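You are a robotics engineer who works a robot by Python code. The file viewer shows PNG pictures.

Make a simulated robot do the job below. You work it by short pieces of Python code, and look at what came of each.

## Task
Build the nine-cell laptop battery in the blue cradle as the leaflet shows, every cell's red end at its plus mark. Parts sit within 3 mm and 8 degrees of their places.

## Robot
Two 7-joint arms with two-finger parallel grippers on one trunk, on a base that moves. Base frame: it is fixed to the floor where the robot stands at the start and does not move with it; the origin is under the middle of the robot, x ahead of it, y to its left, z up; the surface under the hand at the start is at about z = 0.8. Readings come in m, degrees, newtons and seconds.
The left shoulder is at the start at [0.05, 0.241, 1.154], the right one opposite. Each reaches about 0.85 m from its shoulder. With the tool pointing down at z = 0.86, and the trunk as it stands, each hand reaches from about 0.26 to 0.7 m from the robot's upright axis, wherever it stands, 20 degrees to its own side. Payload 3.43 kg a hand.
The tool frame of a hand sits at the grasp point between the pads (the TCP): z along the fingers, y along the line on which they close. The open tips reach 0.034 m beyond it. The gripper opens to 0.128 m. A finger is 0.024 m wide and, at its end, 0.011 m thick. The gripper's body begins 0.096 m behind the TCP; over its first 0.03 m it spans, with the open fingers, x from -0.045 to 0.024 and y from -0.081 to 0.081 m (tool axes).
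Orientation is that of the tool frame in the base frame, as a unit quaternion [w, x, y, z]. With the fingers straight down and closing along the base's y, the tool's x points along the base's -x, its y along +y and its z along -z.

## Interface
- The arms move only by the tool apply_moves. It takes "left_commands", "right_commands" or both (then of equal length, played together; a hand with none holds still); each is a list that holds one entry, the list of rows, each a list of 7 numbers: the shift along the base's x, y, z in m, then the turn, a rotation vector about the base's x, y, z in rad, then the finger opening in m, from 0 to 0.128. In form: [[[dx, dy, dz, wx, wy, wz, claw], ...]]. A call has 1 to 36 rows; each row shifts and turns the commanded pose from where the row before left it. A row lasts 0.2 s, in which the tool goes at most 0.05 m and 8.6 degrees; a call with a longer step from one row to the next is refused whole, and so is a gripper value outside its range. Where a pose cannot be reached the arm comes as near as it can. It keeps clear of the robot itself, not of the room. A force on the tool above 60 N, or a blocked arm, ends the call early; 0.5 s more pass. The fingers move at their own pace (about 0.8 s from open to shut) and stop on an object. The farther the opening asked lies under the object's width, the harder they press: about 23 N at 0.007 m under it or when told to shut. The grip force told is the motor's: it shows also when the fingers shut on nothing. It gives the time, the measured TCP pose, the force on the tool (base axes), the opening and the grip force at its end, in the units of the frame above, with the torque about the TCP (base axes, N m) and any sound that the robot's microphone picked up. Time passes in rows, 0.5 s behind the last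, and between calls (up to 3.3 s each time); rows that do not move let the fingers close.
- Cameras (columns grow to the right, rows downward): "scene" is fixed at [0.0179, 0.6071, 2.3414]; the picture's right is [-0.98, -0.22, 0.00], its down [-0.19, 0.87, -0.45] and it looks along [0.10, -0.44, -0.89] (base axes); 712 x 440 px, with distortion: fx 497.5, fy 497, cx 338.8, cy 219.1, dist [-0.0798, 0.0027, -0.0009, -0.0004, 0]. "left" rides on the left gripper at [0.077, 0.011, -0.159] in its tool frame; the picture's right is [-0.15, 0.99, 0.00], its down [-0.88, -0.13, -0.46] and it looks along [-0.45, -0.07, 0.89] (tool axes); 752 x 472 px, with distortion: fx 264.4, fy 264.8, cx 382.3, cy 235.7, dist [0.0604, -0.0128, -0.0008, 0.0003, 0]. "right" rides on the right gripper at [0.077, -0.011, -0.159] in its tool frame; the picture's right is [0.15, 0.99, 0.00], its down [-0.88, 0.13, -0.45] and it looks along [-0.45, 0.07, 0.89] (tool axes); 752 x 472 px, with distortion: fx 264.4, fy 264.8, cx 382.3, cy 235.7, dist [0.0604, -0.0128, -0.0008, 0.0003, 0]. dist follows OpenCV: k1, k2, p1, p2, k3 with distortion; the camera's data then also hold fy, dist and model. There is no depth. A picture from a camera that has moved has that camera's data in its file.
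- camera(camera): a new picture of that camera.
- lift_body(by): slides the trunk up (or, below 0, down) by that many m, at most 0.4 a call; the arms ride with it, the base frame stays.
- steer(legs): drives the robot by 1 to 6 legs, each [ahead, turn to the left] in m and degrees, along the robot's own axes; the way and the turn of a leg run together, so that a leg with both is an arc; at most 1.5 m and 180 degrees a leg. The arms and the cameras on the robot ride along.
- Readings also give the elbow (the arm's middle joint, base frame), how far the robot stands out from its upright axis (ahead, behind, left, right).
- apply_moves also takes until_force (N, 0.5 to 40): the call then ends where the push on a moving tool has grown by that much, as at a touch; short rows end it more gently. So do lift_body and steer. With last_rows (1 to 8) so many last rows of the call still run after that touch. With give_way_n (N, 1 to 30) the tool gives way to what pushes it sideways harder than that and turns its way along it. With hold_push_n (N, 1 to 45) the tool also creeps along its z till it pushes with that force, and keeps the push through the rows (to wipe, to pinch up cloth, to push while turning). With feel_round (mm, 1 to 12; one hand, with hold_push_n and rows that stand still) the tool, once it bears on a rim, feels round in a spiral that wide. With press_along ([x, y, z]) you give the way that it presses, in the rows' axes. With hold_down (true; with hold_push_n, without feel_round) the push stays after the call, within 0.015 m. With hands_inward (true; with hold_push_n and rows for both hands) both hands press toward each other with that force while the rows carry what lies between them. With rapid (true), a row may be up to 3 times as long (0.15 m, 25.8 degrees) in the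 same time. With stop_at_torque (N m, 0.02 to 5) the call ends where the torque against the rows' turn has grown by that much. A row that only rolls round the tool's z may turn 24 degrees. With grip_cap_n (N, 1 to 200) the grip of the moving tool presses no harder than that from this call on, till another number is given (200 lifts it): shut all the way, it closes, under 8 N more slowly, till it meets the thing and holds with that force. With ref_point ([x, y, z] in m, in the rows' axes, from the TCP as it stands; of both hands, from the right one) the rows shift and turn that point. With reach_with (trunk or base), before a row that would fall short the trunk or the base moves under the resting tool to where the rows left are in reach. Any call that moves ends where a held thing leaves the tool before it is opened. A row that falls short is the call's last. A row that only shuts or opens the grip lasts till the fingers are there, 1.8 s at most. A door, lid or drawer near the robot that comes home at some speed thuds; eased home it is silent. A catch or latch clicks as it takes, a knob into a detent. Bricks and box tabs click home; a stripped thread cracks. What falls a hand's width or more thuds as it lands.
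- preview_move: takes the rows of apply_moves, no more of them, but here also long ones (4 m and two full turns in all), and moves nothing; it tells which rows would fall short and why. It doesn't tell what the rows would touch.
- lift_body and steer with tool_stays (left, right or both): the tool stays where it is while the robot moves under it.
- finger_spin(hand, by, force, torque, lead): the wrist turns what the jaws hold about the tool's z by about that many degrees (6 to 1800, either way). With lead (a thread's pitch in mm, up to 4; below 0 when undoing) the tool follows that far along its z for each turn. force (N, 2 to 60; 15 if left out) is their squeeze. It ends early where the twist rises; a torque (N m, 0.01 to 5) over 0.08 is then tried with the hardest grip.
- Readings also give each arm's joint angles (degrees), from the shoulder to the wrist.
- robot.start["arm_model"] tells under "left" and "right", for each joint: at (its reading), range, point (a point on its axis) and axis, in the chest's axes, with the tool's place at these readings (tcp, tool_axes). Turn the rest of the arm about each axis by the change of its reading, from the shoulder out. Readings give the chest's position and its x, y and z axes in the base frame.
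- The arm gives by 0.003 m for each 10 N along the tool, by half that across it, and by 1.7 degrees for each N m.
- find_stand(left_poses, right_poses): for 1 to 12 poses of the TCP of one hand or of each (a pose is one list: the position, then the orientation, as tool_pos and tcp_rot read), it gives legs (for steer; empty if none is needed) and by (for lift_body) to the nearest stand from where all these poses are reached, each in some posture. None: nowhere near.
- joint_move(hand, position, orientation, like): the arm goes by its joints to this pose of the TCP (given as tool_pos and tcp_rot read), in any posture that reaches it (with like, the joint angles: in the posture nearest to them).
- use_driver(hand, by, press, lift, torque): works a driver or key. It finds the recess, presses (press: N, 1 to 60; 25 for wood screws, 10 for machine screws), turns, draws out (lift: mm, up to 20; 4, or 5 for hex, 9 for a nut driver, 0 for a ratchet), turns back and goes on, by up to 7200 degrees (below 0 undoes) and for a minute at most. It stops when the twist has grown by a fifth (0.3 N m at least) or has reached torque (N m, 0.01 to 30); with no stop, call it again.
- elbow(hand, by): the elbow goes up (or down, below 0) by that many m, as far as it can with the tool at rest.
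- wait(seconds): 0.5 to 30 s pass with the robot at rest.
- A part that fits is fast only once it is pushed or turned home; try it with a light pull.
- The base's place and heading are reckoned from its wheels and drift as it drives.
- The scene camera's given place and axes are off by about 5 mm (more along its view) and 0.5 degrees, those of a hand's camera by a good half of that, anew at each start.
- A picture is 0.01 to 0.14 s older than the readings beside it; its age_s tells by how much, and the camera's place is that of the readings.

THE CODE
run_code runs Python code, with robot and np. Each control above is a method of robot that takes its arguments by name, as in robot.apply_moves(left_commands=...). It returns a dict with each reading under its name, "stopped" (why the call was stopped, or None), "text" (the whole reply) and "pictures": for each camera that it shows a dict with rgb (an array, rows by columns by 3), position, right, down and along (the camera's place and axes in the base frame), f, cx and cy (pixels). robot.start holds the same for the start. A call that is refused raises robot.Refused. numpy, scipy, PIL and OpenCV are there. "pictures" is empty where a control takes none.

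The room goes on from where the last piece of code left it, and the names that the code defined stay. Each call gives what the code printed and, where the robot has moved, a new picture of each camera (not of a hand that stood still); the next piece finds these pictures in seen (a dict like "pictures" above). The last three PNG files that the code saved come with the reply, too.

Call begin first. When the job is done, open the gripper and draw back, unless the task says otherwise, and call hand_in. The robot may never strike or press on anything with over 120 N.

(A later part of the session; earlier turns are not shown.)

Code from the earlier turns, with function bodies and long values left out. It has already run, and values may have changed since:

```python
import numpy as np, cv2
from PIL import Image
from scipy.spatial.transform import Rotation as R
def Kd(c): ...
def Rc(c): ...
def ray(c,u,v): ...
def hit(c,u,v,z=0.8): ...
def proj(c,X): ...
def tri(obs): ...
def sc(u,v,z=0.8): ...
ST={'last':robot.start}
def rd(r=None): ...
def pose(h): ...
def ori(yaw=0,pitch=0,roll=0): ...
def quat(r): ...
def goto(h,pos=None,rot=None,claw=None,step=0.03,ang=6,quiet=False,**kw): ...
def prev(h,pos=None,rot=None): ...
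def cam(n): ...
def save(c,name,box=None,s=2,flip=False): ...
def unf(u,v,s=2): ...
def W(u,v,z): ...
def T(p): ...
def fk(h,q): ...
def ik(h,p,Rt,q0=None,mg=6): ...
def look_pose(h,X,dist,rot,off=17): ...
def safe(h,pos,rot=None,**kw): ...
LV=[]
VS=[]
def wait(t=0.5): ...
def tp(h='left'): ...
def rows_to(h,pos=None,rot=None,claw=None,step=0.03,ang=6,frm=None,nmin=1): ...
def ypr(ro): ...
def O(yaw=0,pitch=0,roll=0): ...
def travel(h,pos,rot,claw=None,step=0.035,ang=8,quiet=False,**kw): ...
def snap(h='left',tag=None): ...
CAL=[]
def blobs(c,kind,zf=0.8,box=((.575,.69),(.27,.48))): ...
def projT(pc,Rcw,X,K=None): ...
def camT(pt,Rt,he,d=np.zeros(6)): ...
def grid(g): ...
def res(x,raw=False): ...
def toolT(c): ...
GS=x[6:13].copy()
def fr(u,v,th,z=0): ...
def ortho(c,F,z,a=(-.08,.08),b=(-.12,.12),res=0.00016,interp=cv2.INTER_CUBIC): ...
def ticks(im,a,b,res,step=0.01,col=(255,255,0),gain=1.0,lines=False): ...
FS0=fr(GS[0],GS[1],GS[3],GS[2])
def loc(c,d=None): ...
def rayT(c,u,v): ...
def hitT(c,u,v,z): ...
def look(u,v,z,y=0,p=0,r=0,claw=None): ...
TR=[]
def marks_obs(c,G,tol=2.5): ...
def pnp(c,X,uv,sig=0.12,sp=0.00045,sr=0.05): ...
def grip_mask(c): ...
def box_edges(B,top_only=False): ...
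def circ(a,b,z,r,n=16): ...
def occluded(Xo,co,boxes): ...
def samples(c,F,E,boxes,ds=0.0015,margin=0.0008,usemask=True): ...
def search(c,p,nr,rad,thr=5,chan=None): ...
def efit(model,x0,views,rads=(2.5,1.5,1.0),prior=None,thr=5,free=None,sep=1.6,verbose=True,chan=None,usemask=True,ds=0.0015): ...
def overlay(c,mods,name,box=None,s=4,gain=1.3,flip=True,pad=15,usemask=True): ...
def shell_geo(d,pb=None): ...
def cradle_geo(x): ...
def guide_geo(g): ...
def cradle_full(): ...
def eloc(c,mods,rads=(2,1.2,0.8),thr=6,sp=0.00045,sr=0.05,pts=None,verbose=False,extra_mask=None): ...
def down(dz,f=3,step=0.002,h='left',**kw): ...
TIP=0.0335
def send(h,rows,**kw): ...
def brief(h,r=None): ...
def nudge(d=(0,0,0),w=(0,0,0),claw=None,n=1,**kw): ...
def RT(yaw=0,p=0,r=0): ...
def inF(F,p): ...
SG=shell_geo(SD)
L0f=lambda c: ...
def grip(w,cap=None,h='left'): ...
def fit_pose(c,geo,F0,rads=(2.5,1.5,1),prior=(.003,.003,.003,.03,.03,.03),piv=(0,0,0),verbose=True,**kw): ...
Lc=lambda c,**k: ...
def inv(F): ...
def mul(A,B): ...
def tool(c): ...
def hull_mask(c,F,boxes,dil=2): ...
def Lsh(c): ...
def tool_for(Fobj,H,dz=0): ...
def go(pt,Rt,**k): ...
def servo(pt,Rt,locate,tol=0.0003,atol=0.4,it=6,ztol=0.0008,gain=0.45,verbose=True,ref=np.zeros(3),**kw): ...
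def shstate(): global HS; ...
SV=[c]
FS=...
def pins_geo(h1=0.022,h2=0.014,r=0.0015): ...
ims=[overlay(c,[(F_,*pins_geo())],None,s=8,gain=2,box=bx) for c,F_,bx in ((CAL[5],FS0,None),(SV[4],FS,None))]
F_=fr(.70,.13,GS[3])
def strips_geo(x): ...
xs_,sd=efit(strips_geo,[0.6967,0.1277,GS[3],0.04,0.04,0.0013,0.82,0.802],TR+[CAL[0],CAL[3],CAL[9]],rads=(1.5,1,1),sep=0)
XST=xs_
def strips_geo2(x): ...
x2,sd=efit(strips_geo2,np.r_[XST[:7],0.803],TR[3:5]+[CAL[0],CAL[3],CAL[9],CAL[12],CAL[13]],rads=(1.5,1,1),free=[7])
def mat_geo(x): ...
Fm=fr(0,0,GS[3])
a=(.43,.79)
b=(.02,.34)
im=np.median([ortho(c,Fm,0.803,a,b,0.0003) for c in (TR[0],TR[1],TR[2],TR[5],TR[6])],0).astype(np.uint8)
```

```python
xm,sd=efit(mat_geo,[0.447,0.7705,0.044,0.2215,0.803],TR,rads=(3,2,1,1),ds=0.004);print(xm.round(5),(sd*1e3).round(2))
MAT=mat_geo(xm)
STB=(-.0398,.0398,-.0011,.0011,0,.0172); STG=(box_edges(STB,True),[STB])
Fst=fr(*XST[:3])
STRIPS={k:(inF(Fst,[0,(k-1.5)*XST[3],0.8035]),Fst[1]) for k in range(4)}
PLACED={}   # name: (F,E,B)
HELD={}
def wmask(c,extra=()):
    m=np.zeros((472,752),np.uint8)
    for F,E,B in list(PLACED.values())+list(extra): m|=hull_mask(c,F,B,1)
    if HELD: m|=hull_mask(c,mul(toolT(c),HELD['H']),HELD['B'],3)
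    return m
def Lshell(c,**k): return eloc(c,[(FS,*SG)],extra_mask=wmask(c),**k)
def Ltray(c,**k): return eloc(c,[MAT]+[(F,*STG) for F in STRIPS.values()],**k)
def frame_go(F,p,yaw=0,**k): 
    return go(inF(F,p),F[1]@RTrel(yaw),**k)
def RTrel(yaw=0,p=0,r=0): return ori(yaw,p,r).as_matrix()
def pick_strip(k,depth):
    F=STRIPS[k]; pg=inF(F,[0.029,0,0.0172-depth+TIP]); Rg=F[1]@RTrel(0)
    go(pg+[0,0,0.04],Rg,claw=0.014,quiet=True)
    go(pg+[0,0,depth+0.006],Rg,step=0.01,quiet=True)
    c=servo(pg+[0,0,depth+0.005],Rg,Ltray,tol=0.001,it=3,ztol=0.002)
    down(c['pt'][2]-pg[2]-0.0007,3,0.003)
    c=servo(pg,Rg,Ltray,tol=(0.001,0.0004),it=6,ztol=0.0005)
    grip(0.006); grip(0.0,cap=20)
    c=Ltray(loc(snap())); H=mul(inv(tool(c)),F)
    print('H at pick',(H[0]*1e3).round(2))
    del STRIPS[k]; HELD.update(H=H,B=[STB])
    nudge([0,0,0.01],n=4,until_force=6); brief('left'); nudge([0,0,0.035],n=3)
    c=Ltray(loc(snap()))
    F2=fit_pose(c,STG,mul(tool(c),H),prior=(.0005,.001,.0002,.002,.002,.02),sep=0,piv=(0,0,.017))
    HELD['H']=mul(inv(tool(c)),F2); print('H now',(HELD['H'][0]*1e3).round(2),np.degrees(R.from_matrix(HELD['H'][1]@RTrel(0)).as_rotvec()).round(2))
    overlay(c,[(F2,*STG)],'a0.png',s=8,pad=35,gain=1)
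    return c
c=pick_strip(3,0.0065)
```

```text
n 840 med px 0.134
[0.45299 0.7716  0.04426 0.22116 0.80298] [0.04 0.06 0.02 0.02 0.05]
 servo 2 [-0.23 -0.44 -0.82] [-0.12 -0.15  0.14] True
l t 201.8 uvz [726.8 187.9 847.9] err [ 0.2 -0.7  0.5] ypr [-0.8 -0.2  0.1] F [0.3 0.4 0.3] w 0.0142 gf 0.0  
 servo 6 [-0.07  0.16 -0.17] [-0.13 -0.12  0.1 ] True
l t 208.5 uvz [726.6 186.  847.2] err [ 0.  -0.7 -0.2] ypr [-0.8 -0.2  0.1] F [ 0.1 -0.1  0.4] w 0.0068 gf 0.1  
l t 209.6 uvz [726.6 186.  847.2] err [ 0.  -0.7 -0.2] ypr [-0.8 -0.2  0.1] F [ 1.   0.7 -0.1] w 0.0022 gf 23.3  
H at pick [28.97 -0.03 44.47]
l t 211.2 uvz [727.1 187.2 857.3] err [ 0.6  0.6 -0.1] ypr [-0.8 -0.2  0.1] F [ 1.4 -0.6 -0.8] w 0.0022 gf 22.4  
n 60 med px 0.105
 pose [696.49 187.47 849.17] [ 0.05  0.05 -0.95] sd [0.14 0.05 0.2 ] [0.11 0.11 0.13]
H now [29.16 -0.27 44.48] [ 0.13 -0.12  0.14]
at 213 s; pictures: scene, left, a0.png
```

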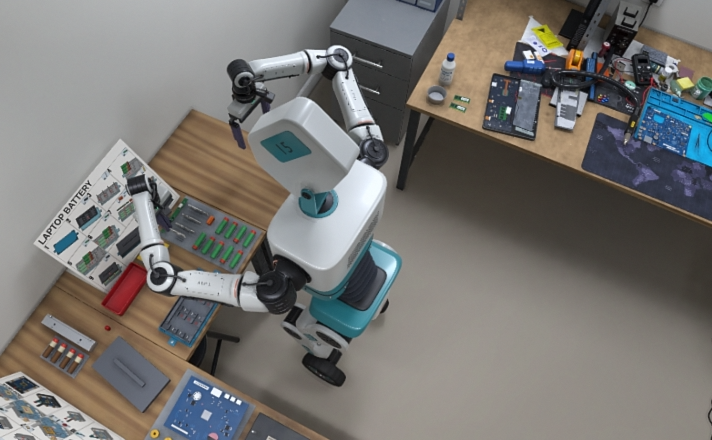

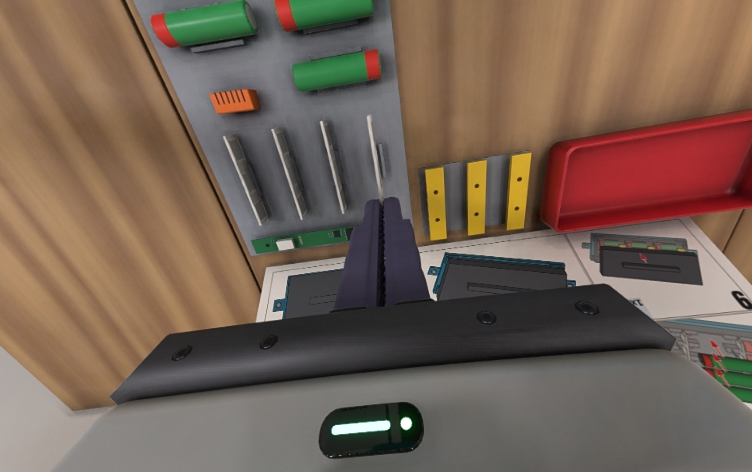

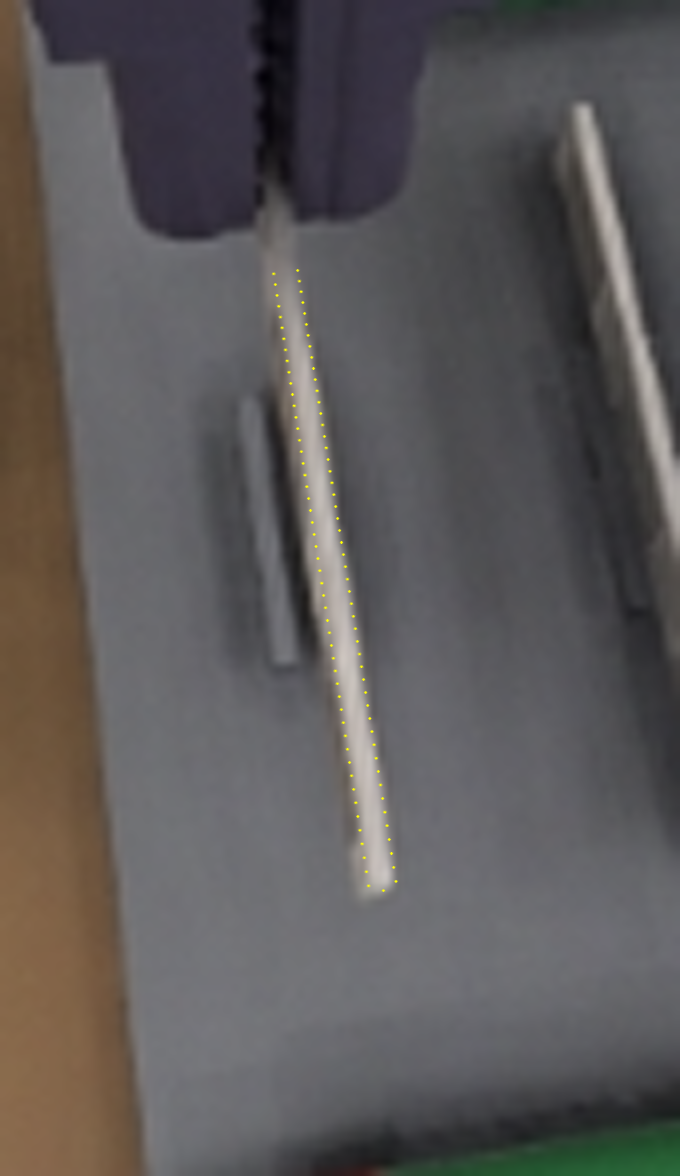

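```python
def shf(p,yaw=0): return (inF(FS,p),FS[1]@R.from_euler('z',yaw,degrees=True).as_matrix())
def heard(o): return [l for l in o['text'].split('\n') if 'heard' in l]
def perr(c,Ft):
    F=mul(tool(c),HELD['H']); return FS[1].T@(F[0]-Ft[0]),np.degrees(R.from_matrix(F[1]@Ft[1].T).as_rotvec())
def hover(Ft,dz,tol,locate=None,it=8,atol=0.35,ztol=0.0007,verbose=True,**kw):
    H=HELD['H']; t=tool_for(Ft,H,dz)
    return servo(Ft[0]+[0,0,dz],t[1],locate or Lshell,tol=tol,it=it,atol=atol,ztol=ztol,ref=H[0],verbose=verbose,**kw)
def sink(Ft,zend,step=0.0012,f=2.0,locate=None,c=None,n=14):
    locate=locate or Lshell
    c=c or locate(loc(snap()))
    for i in range(n):
        e,w=perr(c,Ft)
        if e[2]<zend+0.0003: break
        o=nudge([-e[0]*0.45,-e[1]*0.45,-min(step,e[2]-zend+0.0002)],until_force=f); hd=heard(o)
        c=locate(loc(snap())); e,w=perr(c,Ft)
        print('  sink',(e*1e3).round(2),w.round(2),'F',T(ST['last']['left_mean force']).round(1),'STOP' if o['stopped'] else '',hd or '')
        if o['stopped'] or hd: return c,False
    return c,True
Ft=shf([0,GS[5]/2,-0.0003])
go(*tool_for(Ft,HELD['H'],0.04))
go(*tool_for(Ft,HELD['H'],0.016),step=0.01)
c=hover(Ft,0.0135,0.001,it=3,ztol=0.0015)
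c=hover(Ft,0.0103,0.0004)
overlay(c,[(mul(tool(c),HELD['H']),*STG),(FS,*SG)],'a0.png',s=8,gain=1.3,box=(300,80,460,230))
```

```text
l t 215.0 uvz [534.8 404.7 897.4] err [-1.3  0.4  1.8] ypr [-0.9 -0.2  0.1] F [ 0.2 -0.4  0.6] w 0.0022 gf 22.4  
l t 215.9 uvz [535.4 404.8 875. ] err [-0.7  0.5  3.4] ypr [-0.8 -0.2  0.1] F [ 0.6 -0.2 -0.9] w 0.0022 gf 22.9  
 servo 2 [-0.39  0.83  0.26] [0.05 0.05 0.24] True
 servo 4 [ 0.09 -0.23  0.32] [0.12 0.06 0.22] True
at 221 s; pictures: scene, left, a0.png
```

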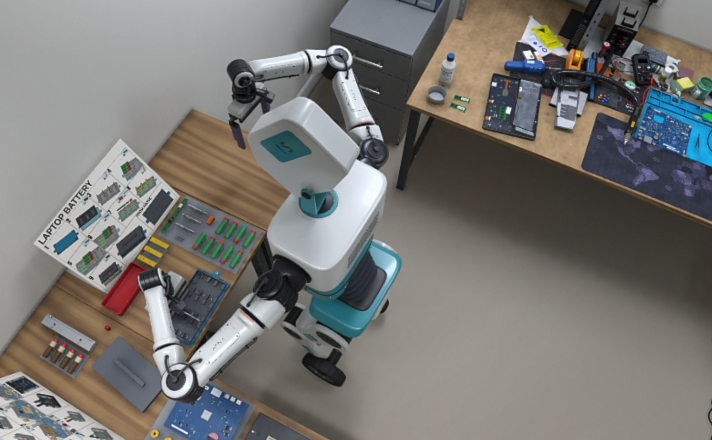

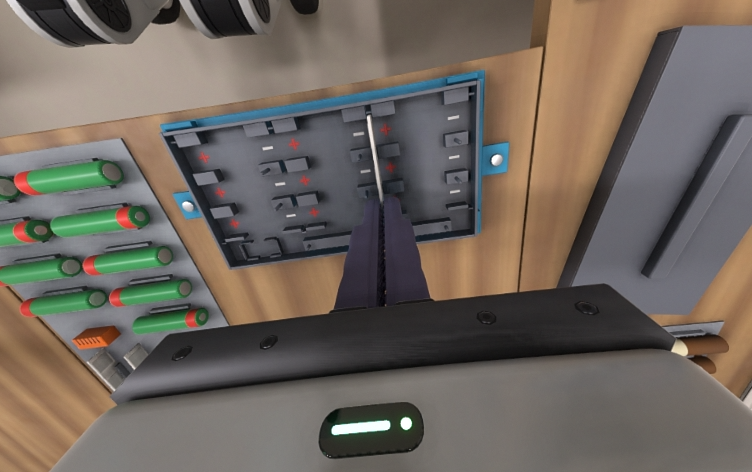

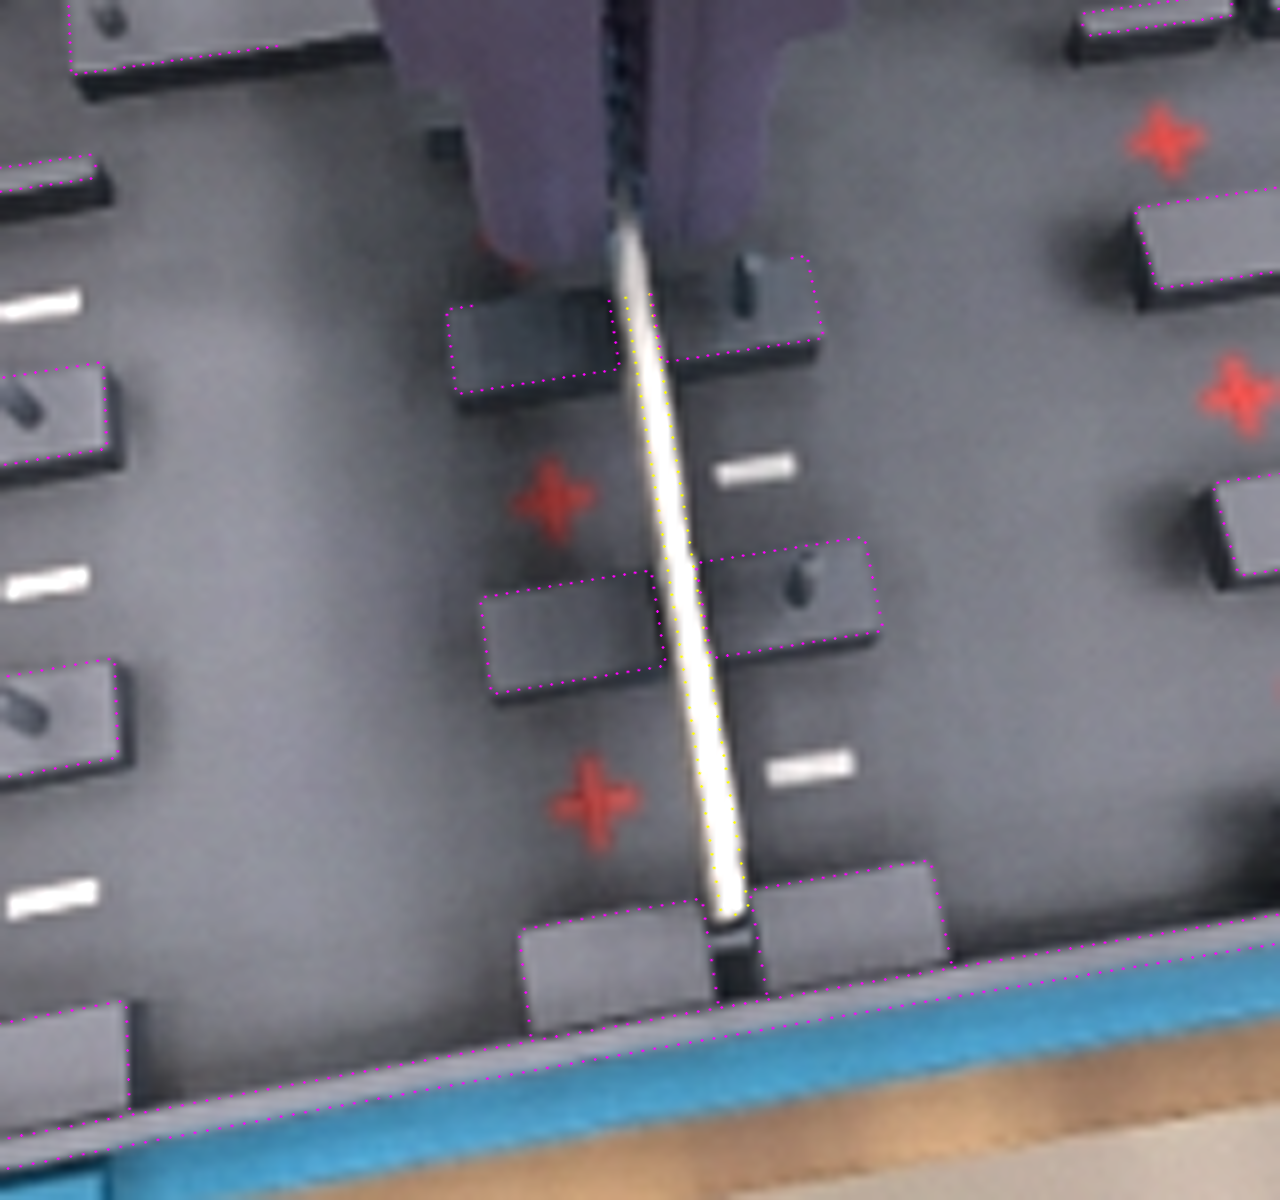

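```python
c,ok=sink(Ft,0.0015,c=c)
if ok:
    o=down(0.004,6,0.001); c=Lshell(loc(snap())); print(perr(c,Ft),T(ST['last']['left_mean force']))
overlay(c,[(mul(tool(c),HELD['H']),*STG),(FS,*SG)],'a0.png',s=8,gain=1.3,box=(300,80,460,230))
```

```text
sink [-0.11  0.22  9.  ] [-0.05 -0.1  -0.21] F [-0.1 -0.2 -0.3]  
  sink [-0.07  0.2   9.05] [-0.05 -0.1  -0.22] F [-0.1  0.1 -0.3]  
  sink [-0.71 -0.77  7.61] [ 0.01 -0.02 -0.21] F [-0.2 -0.  -0. ]  
  sink [-0.26  0.68  5.48] [-0.07 -0.06 -0.21] F [-0.1  0.3  0.1]  
  sink [-0.24  0.7   4.33] [-0.13 -0.06 -0.22] F [-0.1 -0.1 -0.4]  
  sink [-0.27  0.66  3.36] [-0.09  0.01 -0.22] F [ 0.3  0.2 -0.2]  
  sink [-0.25  0.65  2.28] [-0.07 -0.08 -0.23] F [-0.1 -0.2 -0.3]  
  sink [-0.21 -0.06  0.4 ] [-0.07 -0.01 -0.23] F [-0.8  0.2  0.9]  ['heard: snap']
at 229 s; pictures: scene, left, a0.png
```

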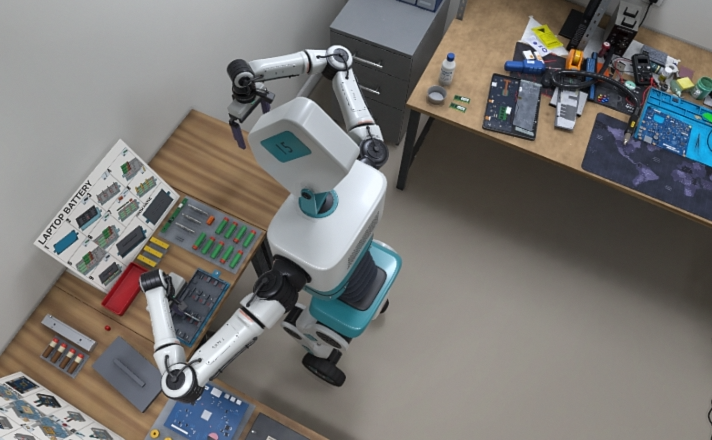

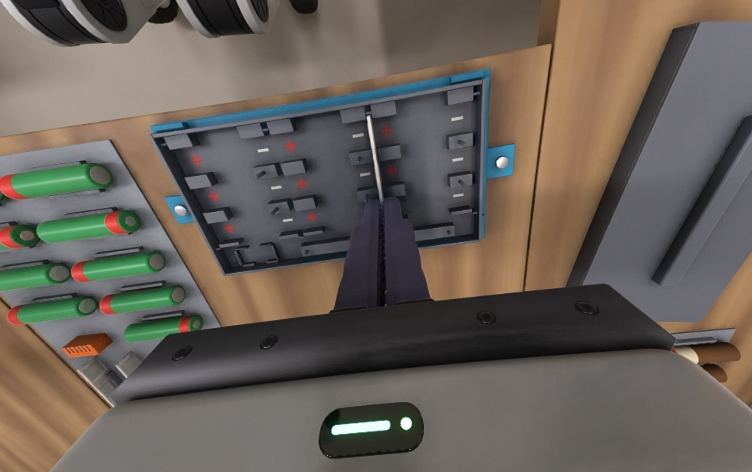

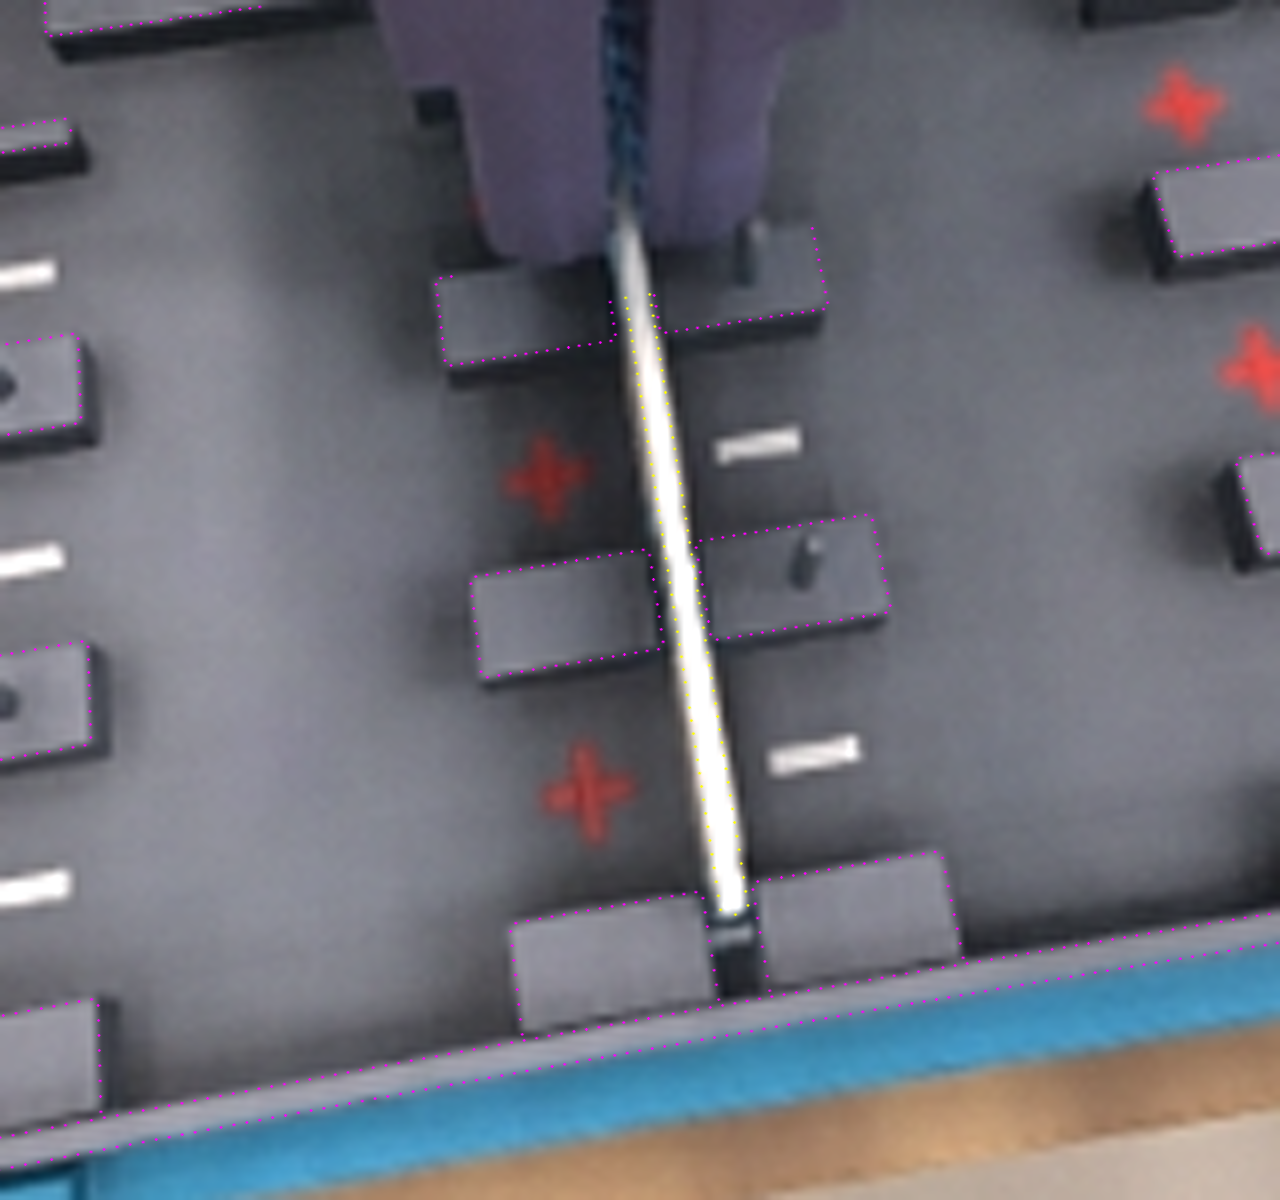

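```python
def finish(name,Ft,geo,w,press=4,lift=0.04):
    if press: o=down(0.003,press,0.001)
    grip(w); HELD.clear(); PLACED[name]=(Ft,*geo)
    nudge([0,0,0.012],n=4,until_force=5); brief('left'); nudge([0,0,lift-0.012],n=2)
    c=Lshell(loc(snap())); return c
def check(c,name,prior=(.002,.002,.0005,.005,.005,.03),**k):
    Ft,E,B=PLACED[name]; F=fit_pose(c,(E,B),Ft,prior=prior,verbose=False,**k)
    print(name,'off',(FS[1].T@(F[0]-Ft[0])*1e3).round(2),np.degrees(R.from_matrix(F[1]@Ft[1].T).as_rotvec()).round(2)); return F
c=finish('s2',Ft,STG,0.009); check(c,'s2',sep=0)
def place_strip(name,b):
    Ft=shf([0,b,-0.0003])
    go(*tool_for(Ft,HELD['H'],0.04),quiet=True)
    go(*tool_for(Ft,HELD['H'],0.018),step=0.01,quiet=True)
    c=hover(Ft,0.015,0.001,it=3,ztol=0.0015)
    c=hover(Ft,0.0103 if abs(b)<0.05 else 0.013,0.0004)
    c,ok=sink(Ft,0.0005,c=c)
    return Ft,c
c=pick_strip(2,0.0065)
Ft,c=place_strip('s3',-GS[5]/2)
```

```text
l t 230.7 uvz [535.4 403.6 855.9] err [-1.3 -0.2  0. ] ypr [-0.8 -0.2  0.1] F [-0.1  1.3  1.1] w 0.0022 gf 22.9 stopped in row 3 (left hand): the force on the tool changed by as much as was asked 
l t 231.7 uvz [535.4 403.6 855.9] err [-1.3 -0.2  0. ] ypr [-0.8 -0.2  0.1] F [-0.8 -0.4  0.5] w 0.008 gf 0.0  
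l t 232.9 uvz [536.  403.5 866.8] err [-0.7 -0.3 -1.1] ypr [-0.8 -0.2  0.1] F [ 0.3  0.1 -1.1] w 0.008 gf 0.0  
s2 off [-0.02  0.01  0.29] [-0.01 -0.02 -0.21]
 servo 1 [-0.71 -0.82  0.11] [-0.19 -0.18  0.1 ] True
l t 239.4 uvz [727.3 147.1 848.2] err [ 1.4 -0.3 -1.3] ypr [-0.8 -0.2  0.1] F [-0.6  0.6 -0.2] w 0.0141 gf 0.0  
 servo 3 [-0.1  -0.18  0.24] [-0.08 -0.1   0.07] True
l t 243.2 uvz [725.3 146.  847.9] err [-0.7 -1.  -1.1] ypr [-0.8 -0.2  0.1] F [-0.1 -0.2 -0.8] w 0.0062 gf 0.1  
l t 244.6 uvz [725.3 145.9 847.9] err [-0.7 -1.1 -1.1] ypr [-0.8 -0.2  0.1] F [0.3 0.6 0.1] w 0.0019 gf 23.3  
H at pick [28.97 -0.23 44.04]
l t 246.4 uvz [727.1 146.7 858.6] err [ 1.1 -0.3 -0.4] ypr [-0.8 -0.2  0.1] F [ 0.3 -0.  -0.2] w 0.0019 gf 23.4  
n 58 med px 0.13
 pose [697.78 147.93 848.68] [ 0.05  0.13 -0.94] sd [0.14 0.06 0.2 ] [0.11 0.11 0.15]
H now [28.   -0.25 44.04] [ 0.08 -0.1   0.14]
 servo 2 [-0.54 -0.53 -1.33] [0.1  0.02 0.23] True
 servo 9 [-0.33  0.33  0.4 ] [0.01 0.05 0.24] True
  sink [ 0.31 -0.25  8.85] [-0.03 -0.01 -0.22] F [ 0.2  0.6 -0.2]  
  sink [-0.52  0.26  7.25] [-0.04 -0.01 -0.2 ] F [-0.1 -0.  -0.1]  
  sink [-0.17 -0.24  5.7 ] [-0.05 -0.09 -0.23] F [ 0.2 -0.2 -0.3]  
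  sink [-0.18 -0.23  4.64] [-0.01  0.01 -0.23] F [0.2 0.2 0.1]  
  sink [0.55 0.2  3.63] [-0.    0.04 -0.24] F [-0.5 -0.   0.3]  
  sink [0.24 0.77 1.74] [-0.11  0.08 -0.2 ] F [ 0.1 -0.5  0.2]  
  sink [ 0.04 -0.09  0.98] [-0.03 -0.07 -0.22] F [ 0.6 -0.4 -0.4]  
  sink [ 0.02 -0.1   0.48] [-0.03 -0.11 -0.23] F [ 0.6 -0.1  1.8]  ['heard: snap']
at 269 s; pictures: scene, left, a0.png
```

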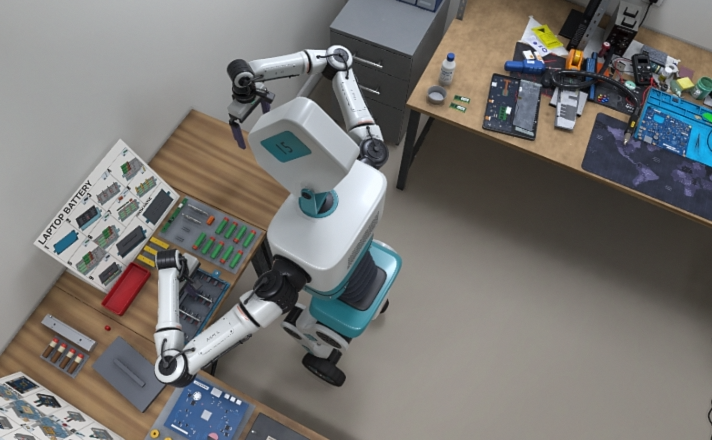

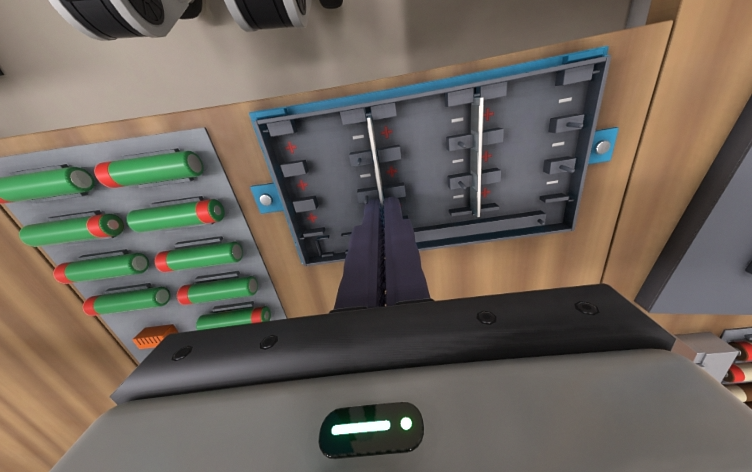

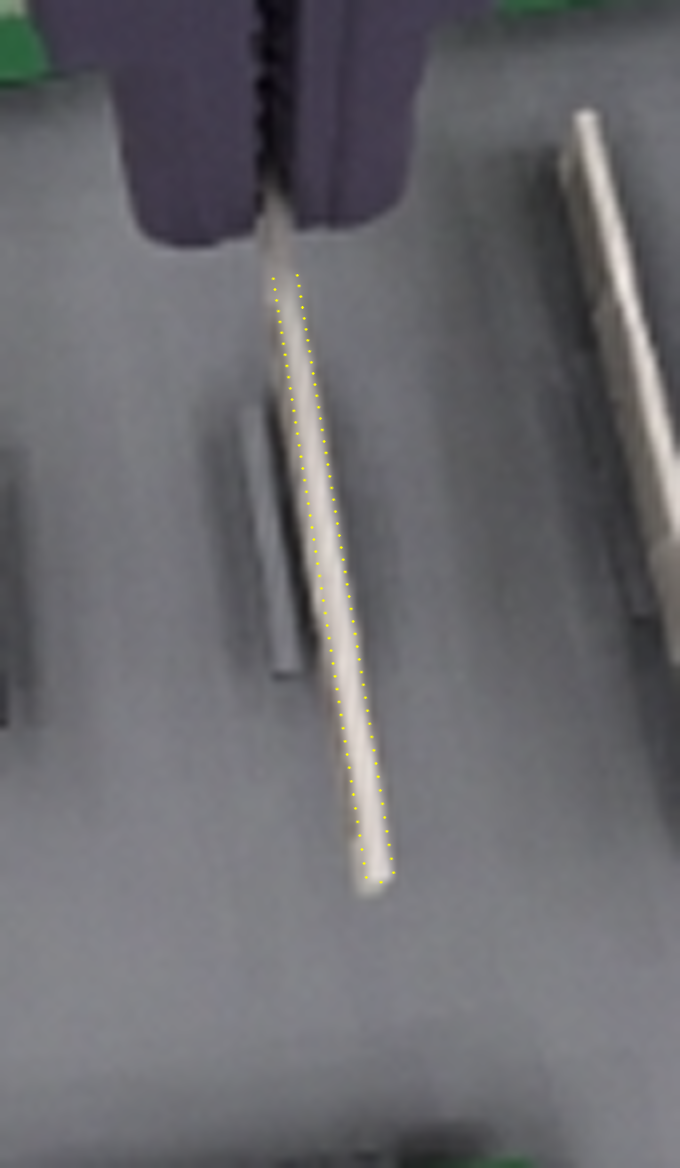

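```python
c=finish('s3',Ft,STG,0.009); check(c,'s3',sep=0)
c=pick_strip(1,0.0047)
Ft,c=place_strip('s1',1.5*GS[5])
overlay(c,[(mul(tool(c),HELD['H']),*STG),(FS,*SG)],'a1.png',s=8,gain=1.3,box=(300,80,460,230))
```

```text
l t 270.8 uvz [533.7 331.8 855.4] err [-0.3 -2.7  0. ] ypr [-0.8 -0.1  0.1] F [0.  0.2 0.7] w 0.0019 gf 22.9 stopped in row 3 (left hand): the force on the tool changed by as much as was asked 
l t 272.2 uvz [532.5 333.9 855.5] err [-1.5 -0.6  0.1] ypr [-0.8 -0.1  0.1] F [ 0.3 -0.4  0.4] w 0.008 gf 0.1  
l t 273.4 uvz [533.7 334.  867.2] err [-0.2 -0.5 -0.2] ypr [-0.8 -0.1  0.1] F [-0.4 -0.1 -0.3] w 0.008 gf 0.1  
s3 off [-0.01 -0.1   0.13] [-0.01  0.   -0.31]
 servo 1 [0.76 0.46 1.18] [-0.15 -0.17  0.12] True
l t 279.6 uvz [725.8 106.2 850.7] err [ 0.4 -1.3 -1.7] ypr [-0.8 -0.1  0.1] F [-0.1 -0.2  0.3] w 0.0141 gf 0.0  
 servo 7 [-0.9   0.09 -0.58] [-0.15 -0.11  0.13] False
l t 286.7 uvz [726.4 106.1 851.1] err [ 0.  -1.9  0.8] ypr [-0.8 -0.1  0.1] F [ 0.1 -0.8  0. ] w 0.0061 gf 0.1  
l t 288.2 uvz [726.4 106.  851.1] err [ 0.1 -2.   0.8] ypr [-0.8 -0.1  0.1] F [0.2 0.9 0.2] w 0.0019 gf 22.2  
H at pick [29.79 -0.05 46.65]
l t 289.9 uvz [725.2 107.3 860.4] err [-1.1 -0.7  0.1] ypr [-0.8 -0.1  0.1] F [-0.5 -0.   0.3] w 0.0019 gf 23.4  
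n 60 med px 0.106
 pose [695.93 108.58 848.29] [-0.02 -0.05 -0.92] sd [0.15 0.05 0.2 ] [0.11 0.11 0.13]
H now [28.76 -0.26 46.65] [ 0.14 -0.11  0.12]
 servo 2 [-0.17  0.31  0.03] [ 0.17 -0.08 -0.09] True
 servo 9 [ 0.07  0.16 -0.51] [ 0.17 -0.08 -0.11] True
  sink [-0.06 -0.14 12.28] [-0.2   0.08  0.09] F [ 0.1 -0.2  0. ]  
  sink [-0.08 -0.19 11.43] [-0.14  0.08  0.08] F [-0.1 -0.2 -0.1]  
  sink [-0.05 -0.16  9.92] [-0.14  0.19  0.09] F [ 0.2 -0.1 -0.3]  
  sink [-0.47  0.6   8.66] [-0.18  0.1   0.09] F [ 0.1  0.1 -0.3]  
  sink [0.38 0.51 6.99] [-0.17  0.13  0.13] F [-0.1 -0.1 -0.3]  
  sink [-0.35 -0.14  5.78] [-0.21  0.11  0.07] F [ 0.3 -0.1 -0.1]  
  sink [-1.06  0.01  5.71] [-0.31  0.2   0.08] F [-0.4  0.3 -0.4]  
  sink [-0.3  -0.1   2.61] [-0.22  0.01  0.09] F [ 0.3 -0.3 -0.1]  
  sink [ 0.16 -0.97  1.59] [-0.2   0.08  0.07] F [ 0.3  0.3 -0.1]  
  sink [-0.01 -0.04  0.63] [-0.08  0.13  0.08] F [-0.3  1.5  1.1]  ['heard: snap']
at 316 s; pictures: scene, left, a0.png, a1.png
```

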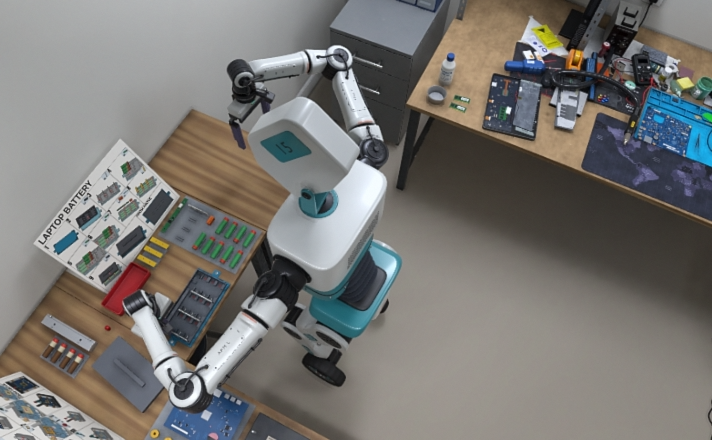

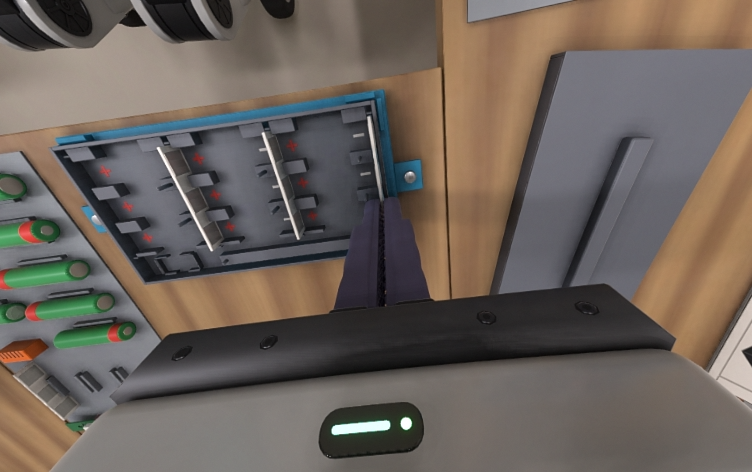

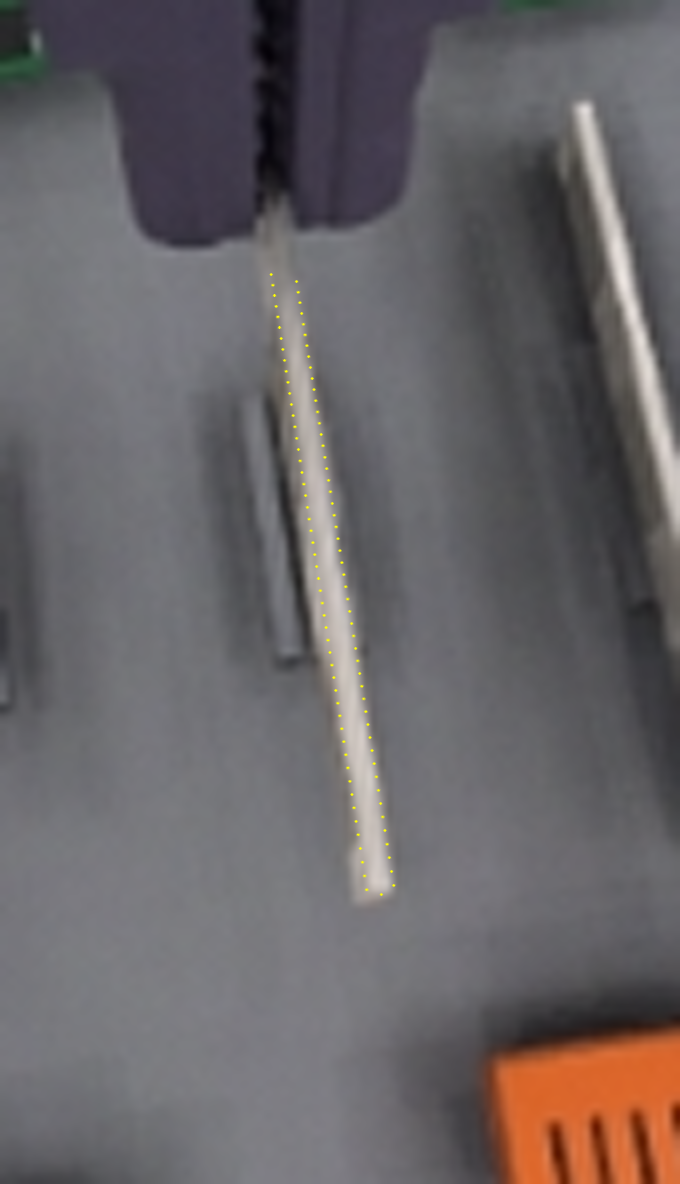

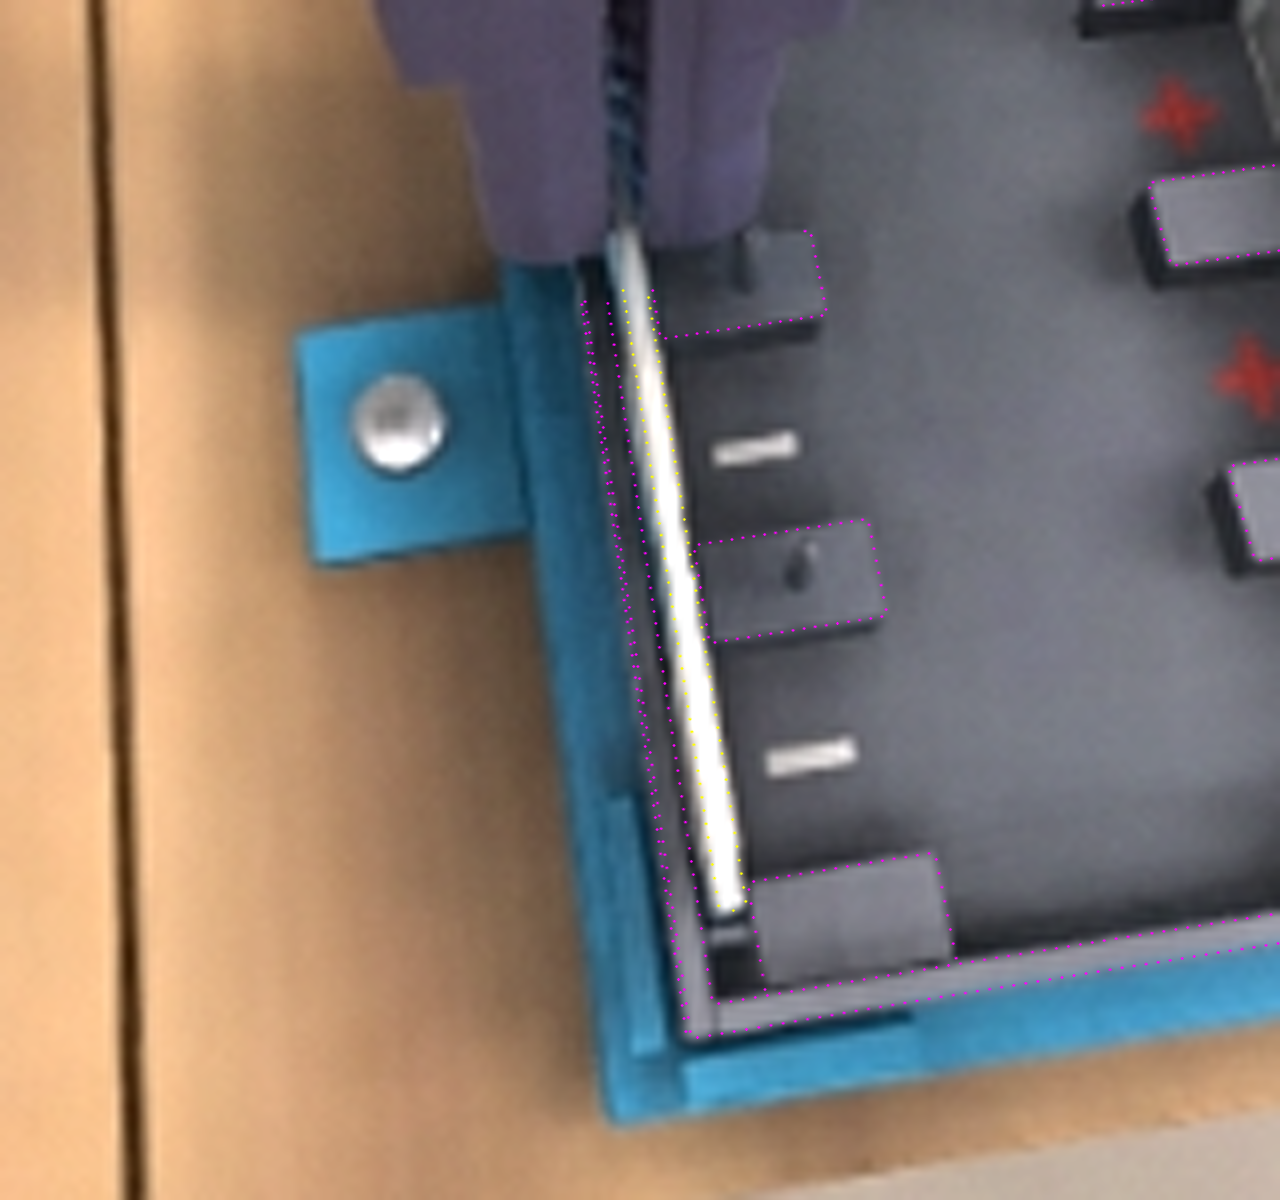

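```python
print(ST['last']['left_elbow'],ST['last']['left_joint angles'])
c=finish('s1',Ft,STG,0.009); check(c,'s1',sep=0)
c=pick_strip(0,0.0049)
Ft,c=place_strip('s4',-1.5*GS[5])
overlay(c,[(mul(tool(c),HELD['H']),*STG),(FS,*SG)],'a1.png',s=8,gain=1.3,box=(300,80,460,230))
```

```text
[0.4062, 0.5198, 1.1401] [60.8, 86.7, -70.3, 110.7, -94.9, 82.0, -151.4]
l t 316.9 uvz [535.8 474.8 858.2] err [-1.1 -1.   0. ] ypr [-0.5 -0.2 -0. ] F [-0.6  0.5  0.3] w 0.0019 gf 22.7 stopped in row 3 (left hand): the force on the tool changed by as much as was asked 
l t 318.2 uvz [535.8 474.8 858.2] err [-1.1 -1.   0. ] ypr [-0.4 -0.4  0.1] F [0.2 0.1 1. ] w 0.008 gf 0.1  
l t 319.4 uvz [537.2 475.5 870.4] err [ 0.3 -0.3  0.2] ypr [-0.5 -0.2 -0. ] F [-0.4 -0.7  0.3] w 0.008 gf 0.1  
s1 off [-0.01  0.09  0.2 ] [-0.01  0.01 -0.1 ]
 servo 1 [ 0.42 -0.74 -0.8 ] [-0.02 -0.19 -0.15] True
l t 326.5 uvz [723.9  66.8 851.6] err [-1.1 -0.9  1.4] ypr [-0.6 -0.3 -0. ] F [-1.   0.3  0. ] w 0.0139 gf 0.0  
 servo 4 [-0.7  -0.35  0.49] [-0.04 -0.32 -0.17] True
l t 331.3 uvz [724.   66.6 849.1] err [-0.4 -0.4  0.2] ypr [-0.6 -0.3 -0. ] F [-0.8 -0.1 -0.2] w 0.0061 gf 0.0  
l t 332.8 uvz [724.   66.6 849.1] err [-0.4 -0.4  0.2] ypr [-0.6 -0.3 -0. ] F [-0.5 -0.7  0.6] w 0.0021 gf 22.9  
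H at pick [27.7  -0.03 45.54]
l t 334.4 uvz [724.9  65.4 859.3] err [ 0.5 -1.6  0.4] ypr [-0.7 -0.2 -0. ] F [ 0.3  0.3 -0.4] w 0.0021 gf 23.3  
n 58 med px 0.114
 pose [695.24  66.59 847.38] [ 0.09 -0.   -0.7 ] sd [0.15 0.06 0.2 ] [0.11 0.11 0.15]
H now [27.02 -0.22 45.55] [-0.03 -0.25  0.16]
 servo 2 [-0.4   0.74 -1.18] [ 0.05  0.09 -0.  ] True
 servo 2 [-0.02 -0.31 -0.39] [ 0.01  0.05 -0.04] True
  sink [-0.06  0.28 12.33] [-0.01 -0.11  0.01] F [ 0.   0.1 -0.5]  
  sink [-1.   -0.23 11.28] [-0.   -0.08  0.01] F [-0.2 -0.1  0.1]  
  sink [-0.35 -0.01  9.76] [ 0.   -0.02 -0.  ] F [ 0.2  0.3 -0.2]  
  sink [-0.22 -0.07  8.37] [-0.05 -0.01  0.02] F [ 0.1  0.2 -0.4]  
  sink [-0.21 -0.13  7.07] [ 0.02 -0.07  0.02] F [ 0.1 -0.3 -0.2]  
  sink [0.24 0.32 6.3 ] [-0.04 -0.03 -0.01] F [-1.1 -0.6  0.4]  
  sink [ 0.32 -1.99  5.25] [0.04 0.05 0.03] F [-1.3  0.5  0.4]  
  sink [ 0.21 -0.63  4.36] [-0.06 -0.03 -0.01] F [-0.5 -0.5  0.2]  
  sink [-0.18  0.4   3.19] [-0.03 -0.06  0.03] F [ 0.  -0.2 -0.1]  
  sink [-0.15  0.25  1.58] [-0.01 -0.07  0.02] F [-0.  -0.1 -0.7]  
  sink [-0.29 -0.04  0.63] [-0.11 -0.06  0.02] F [-1.7 -1.1 -2.1] STOP ['heard: snap']
at 354 s; pictures: scene, left, a0.png, a1.png
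```

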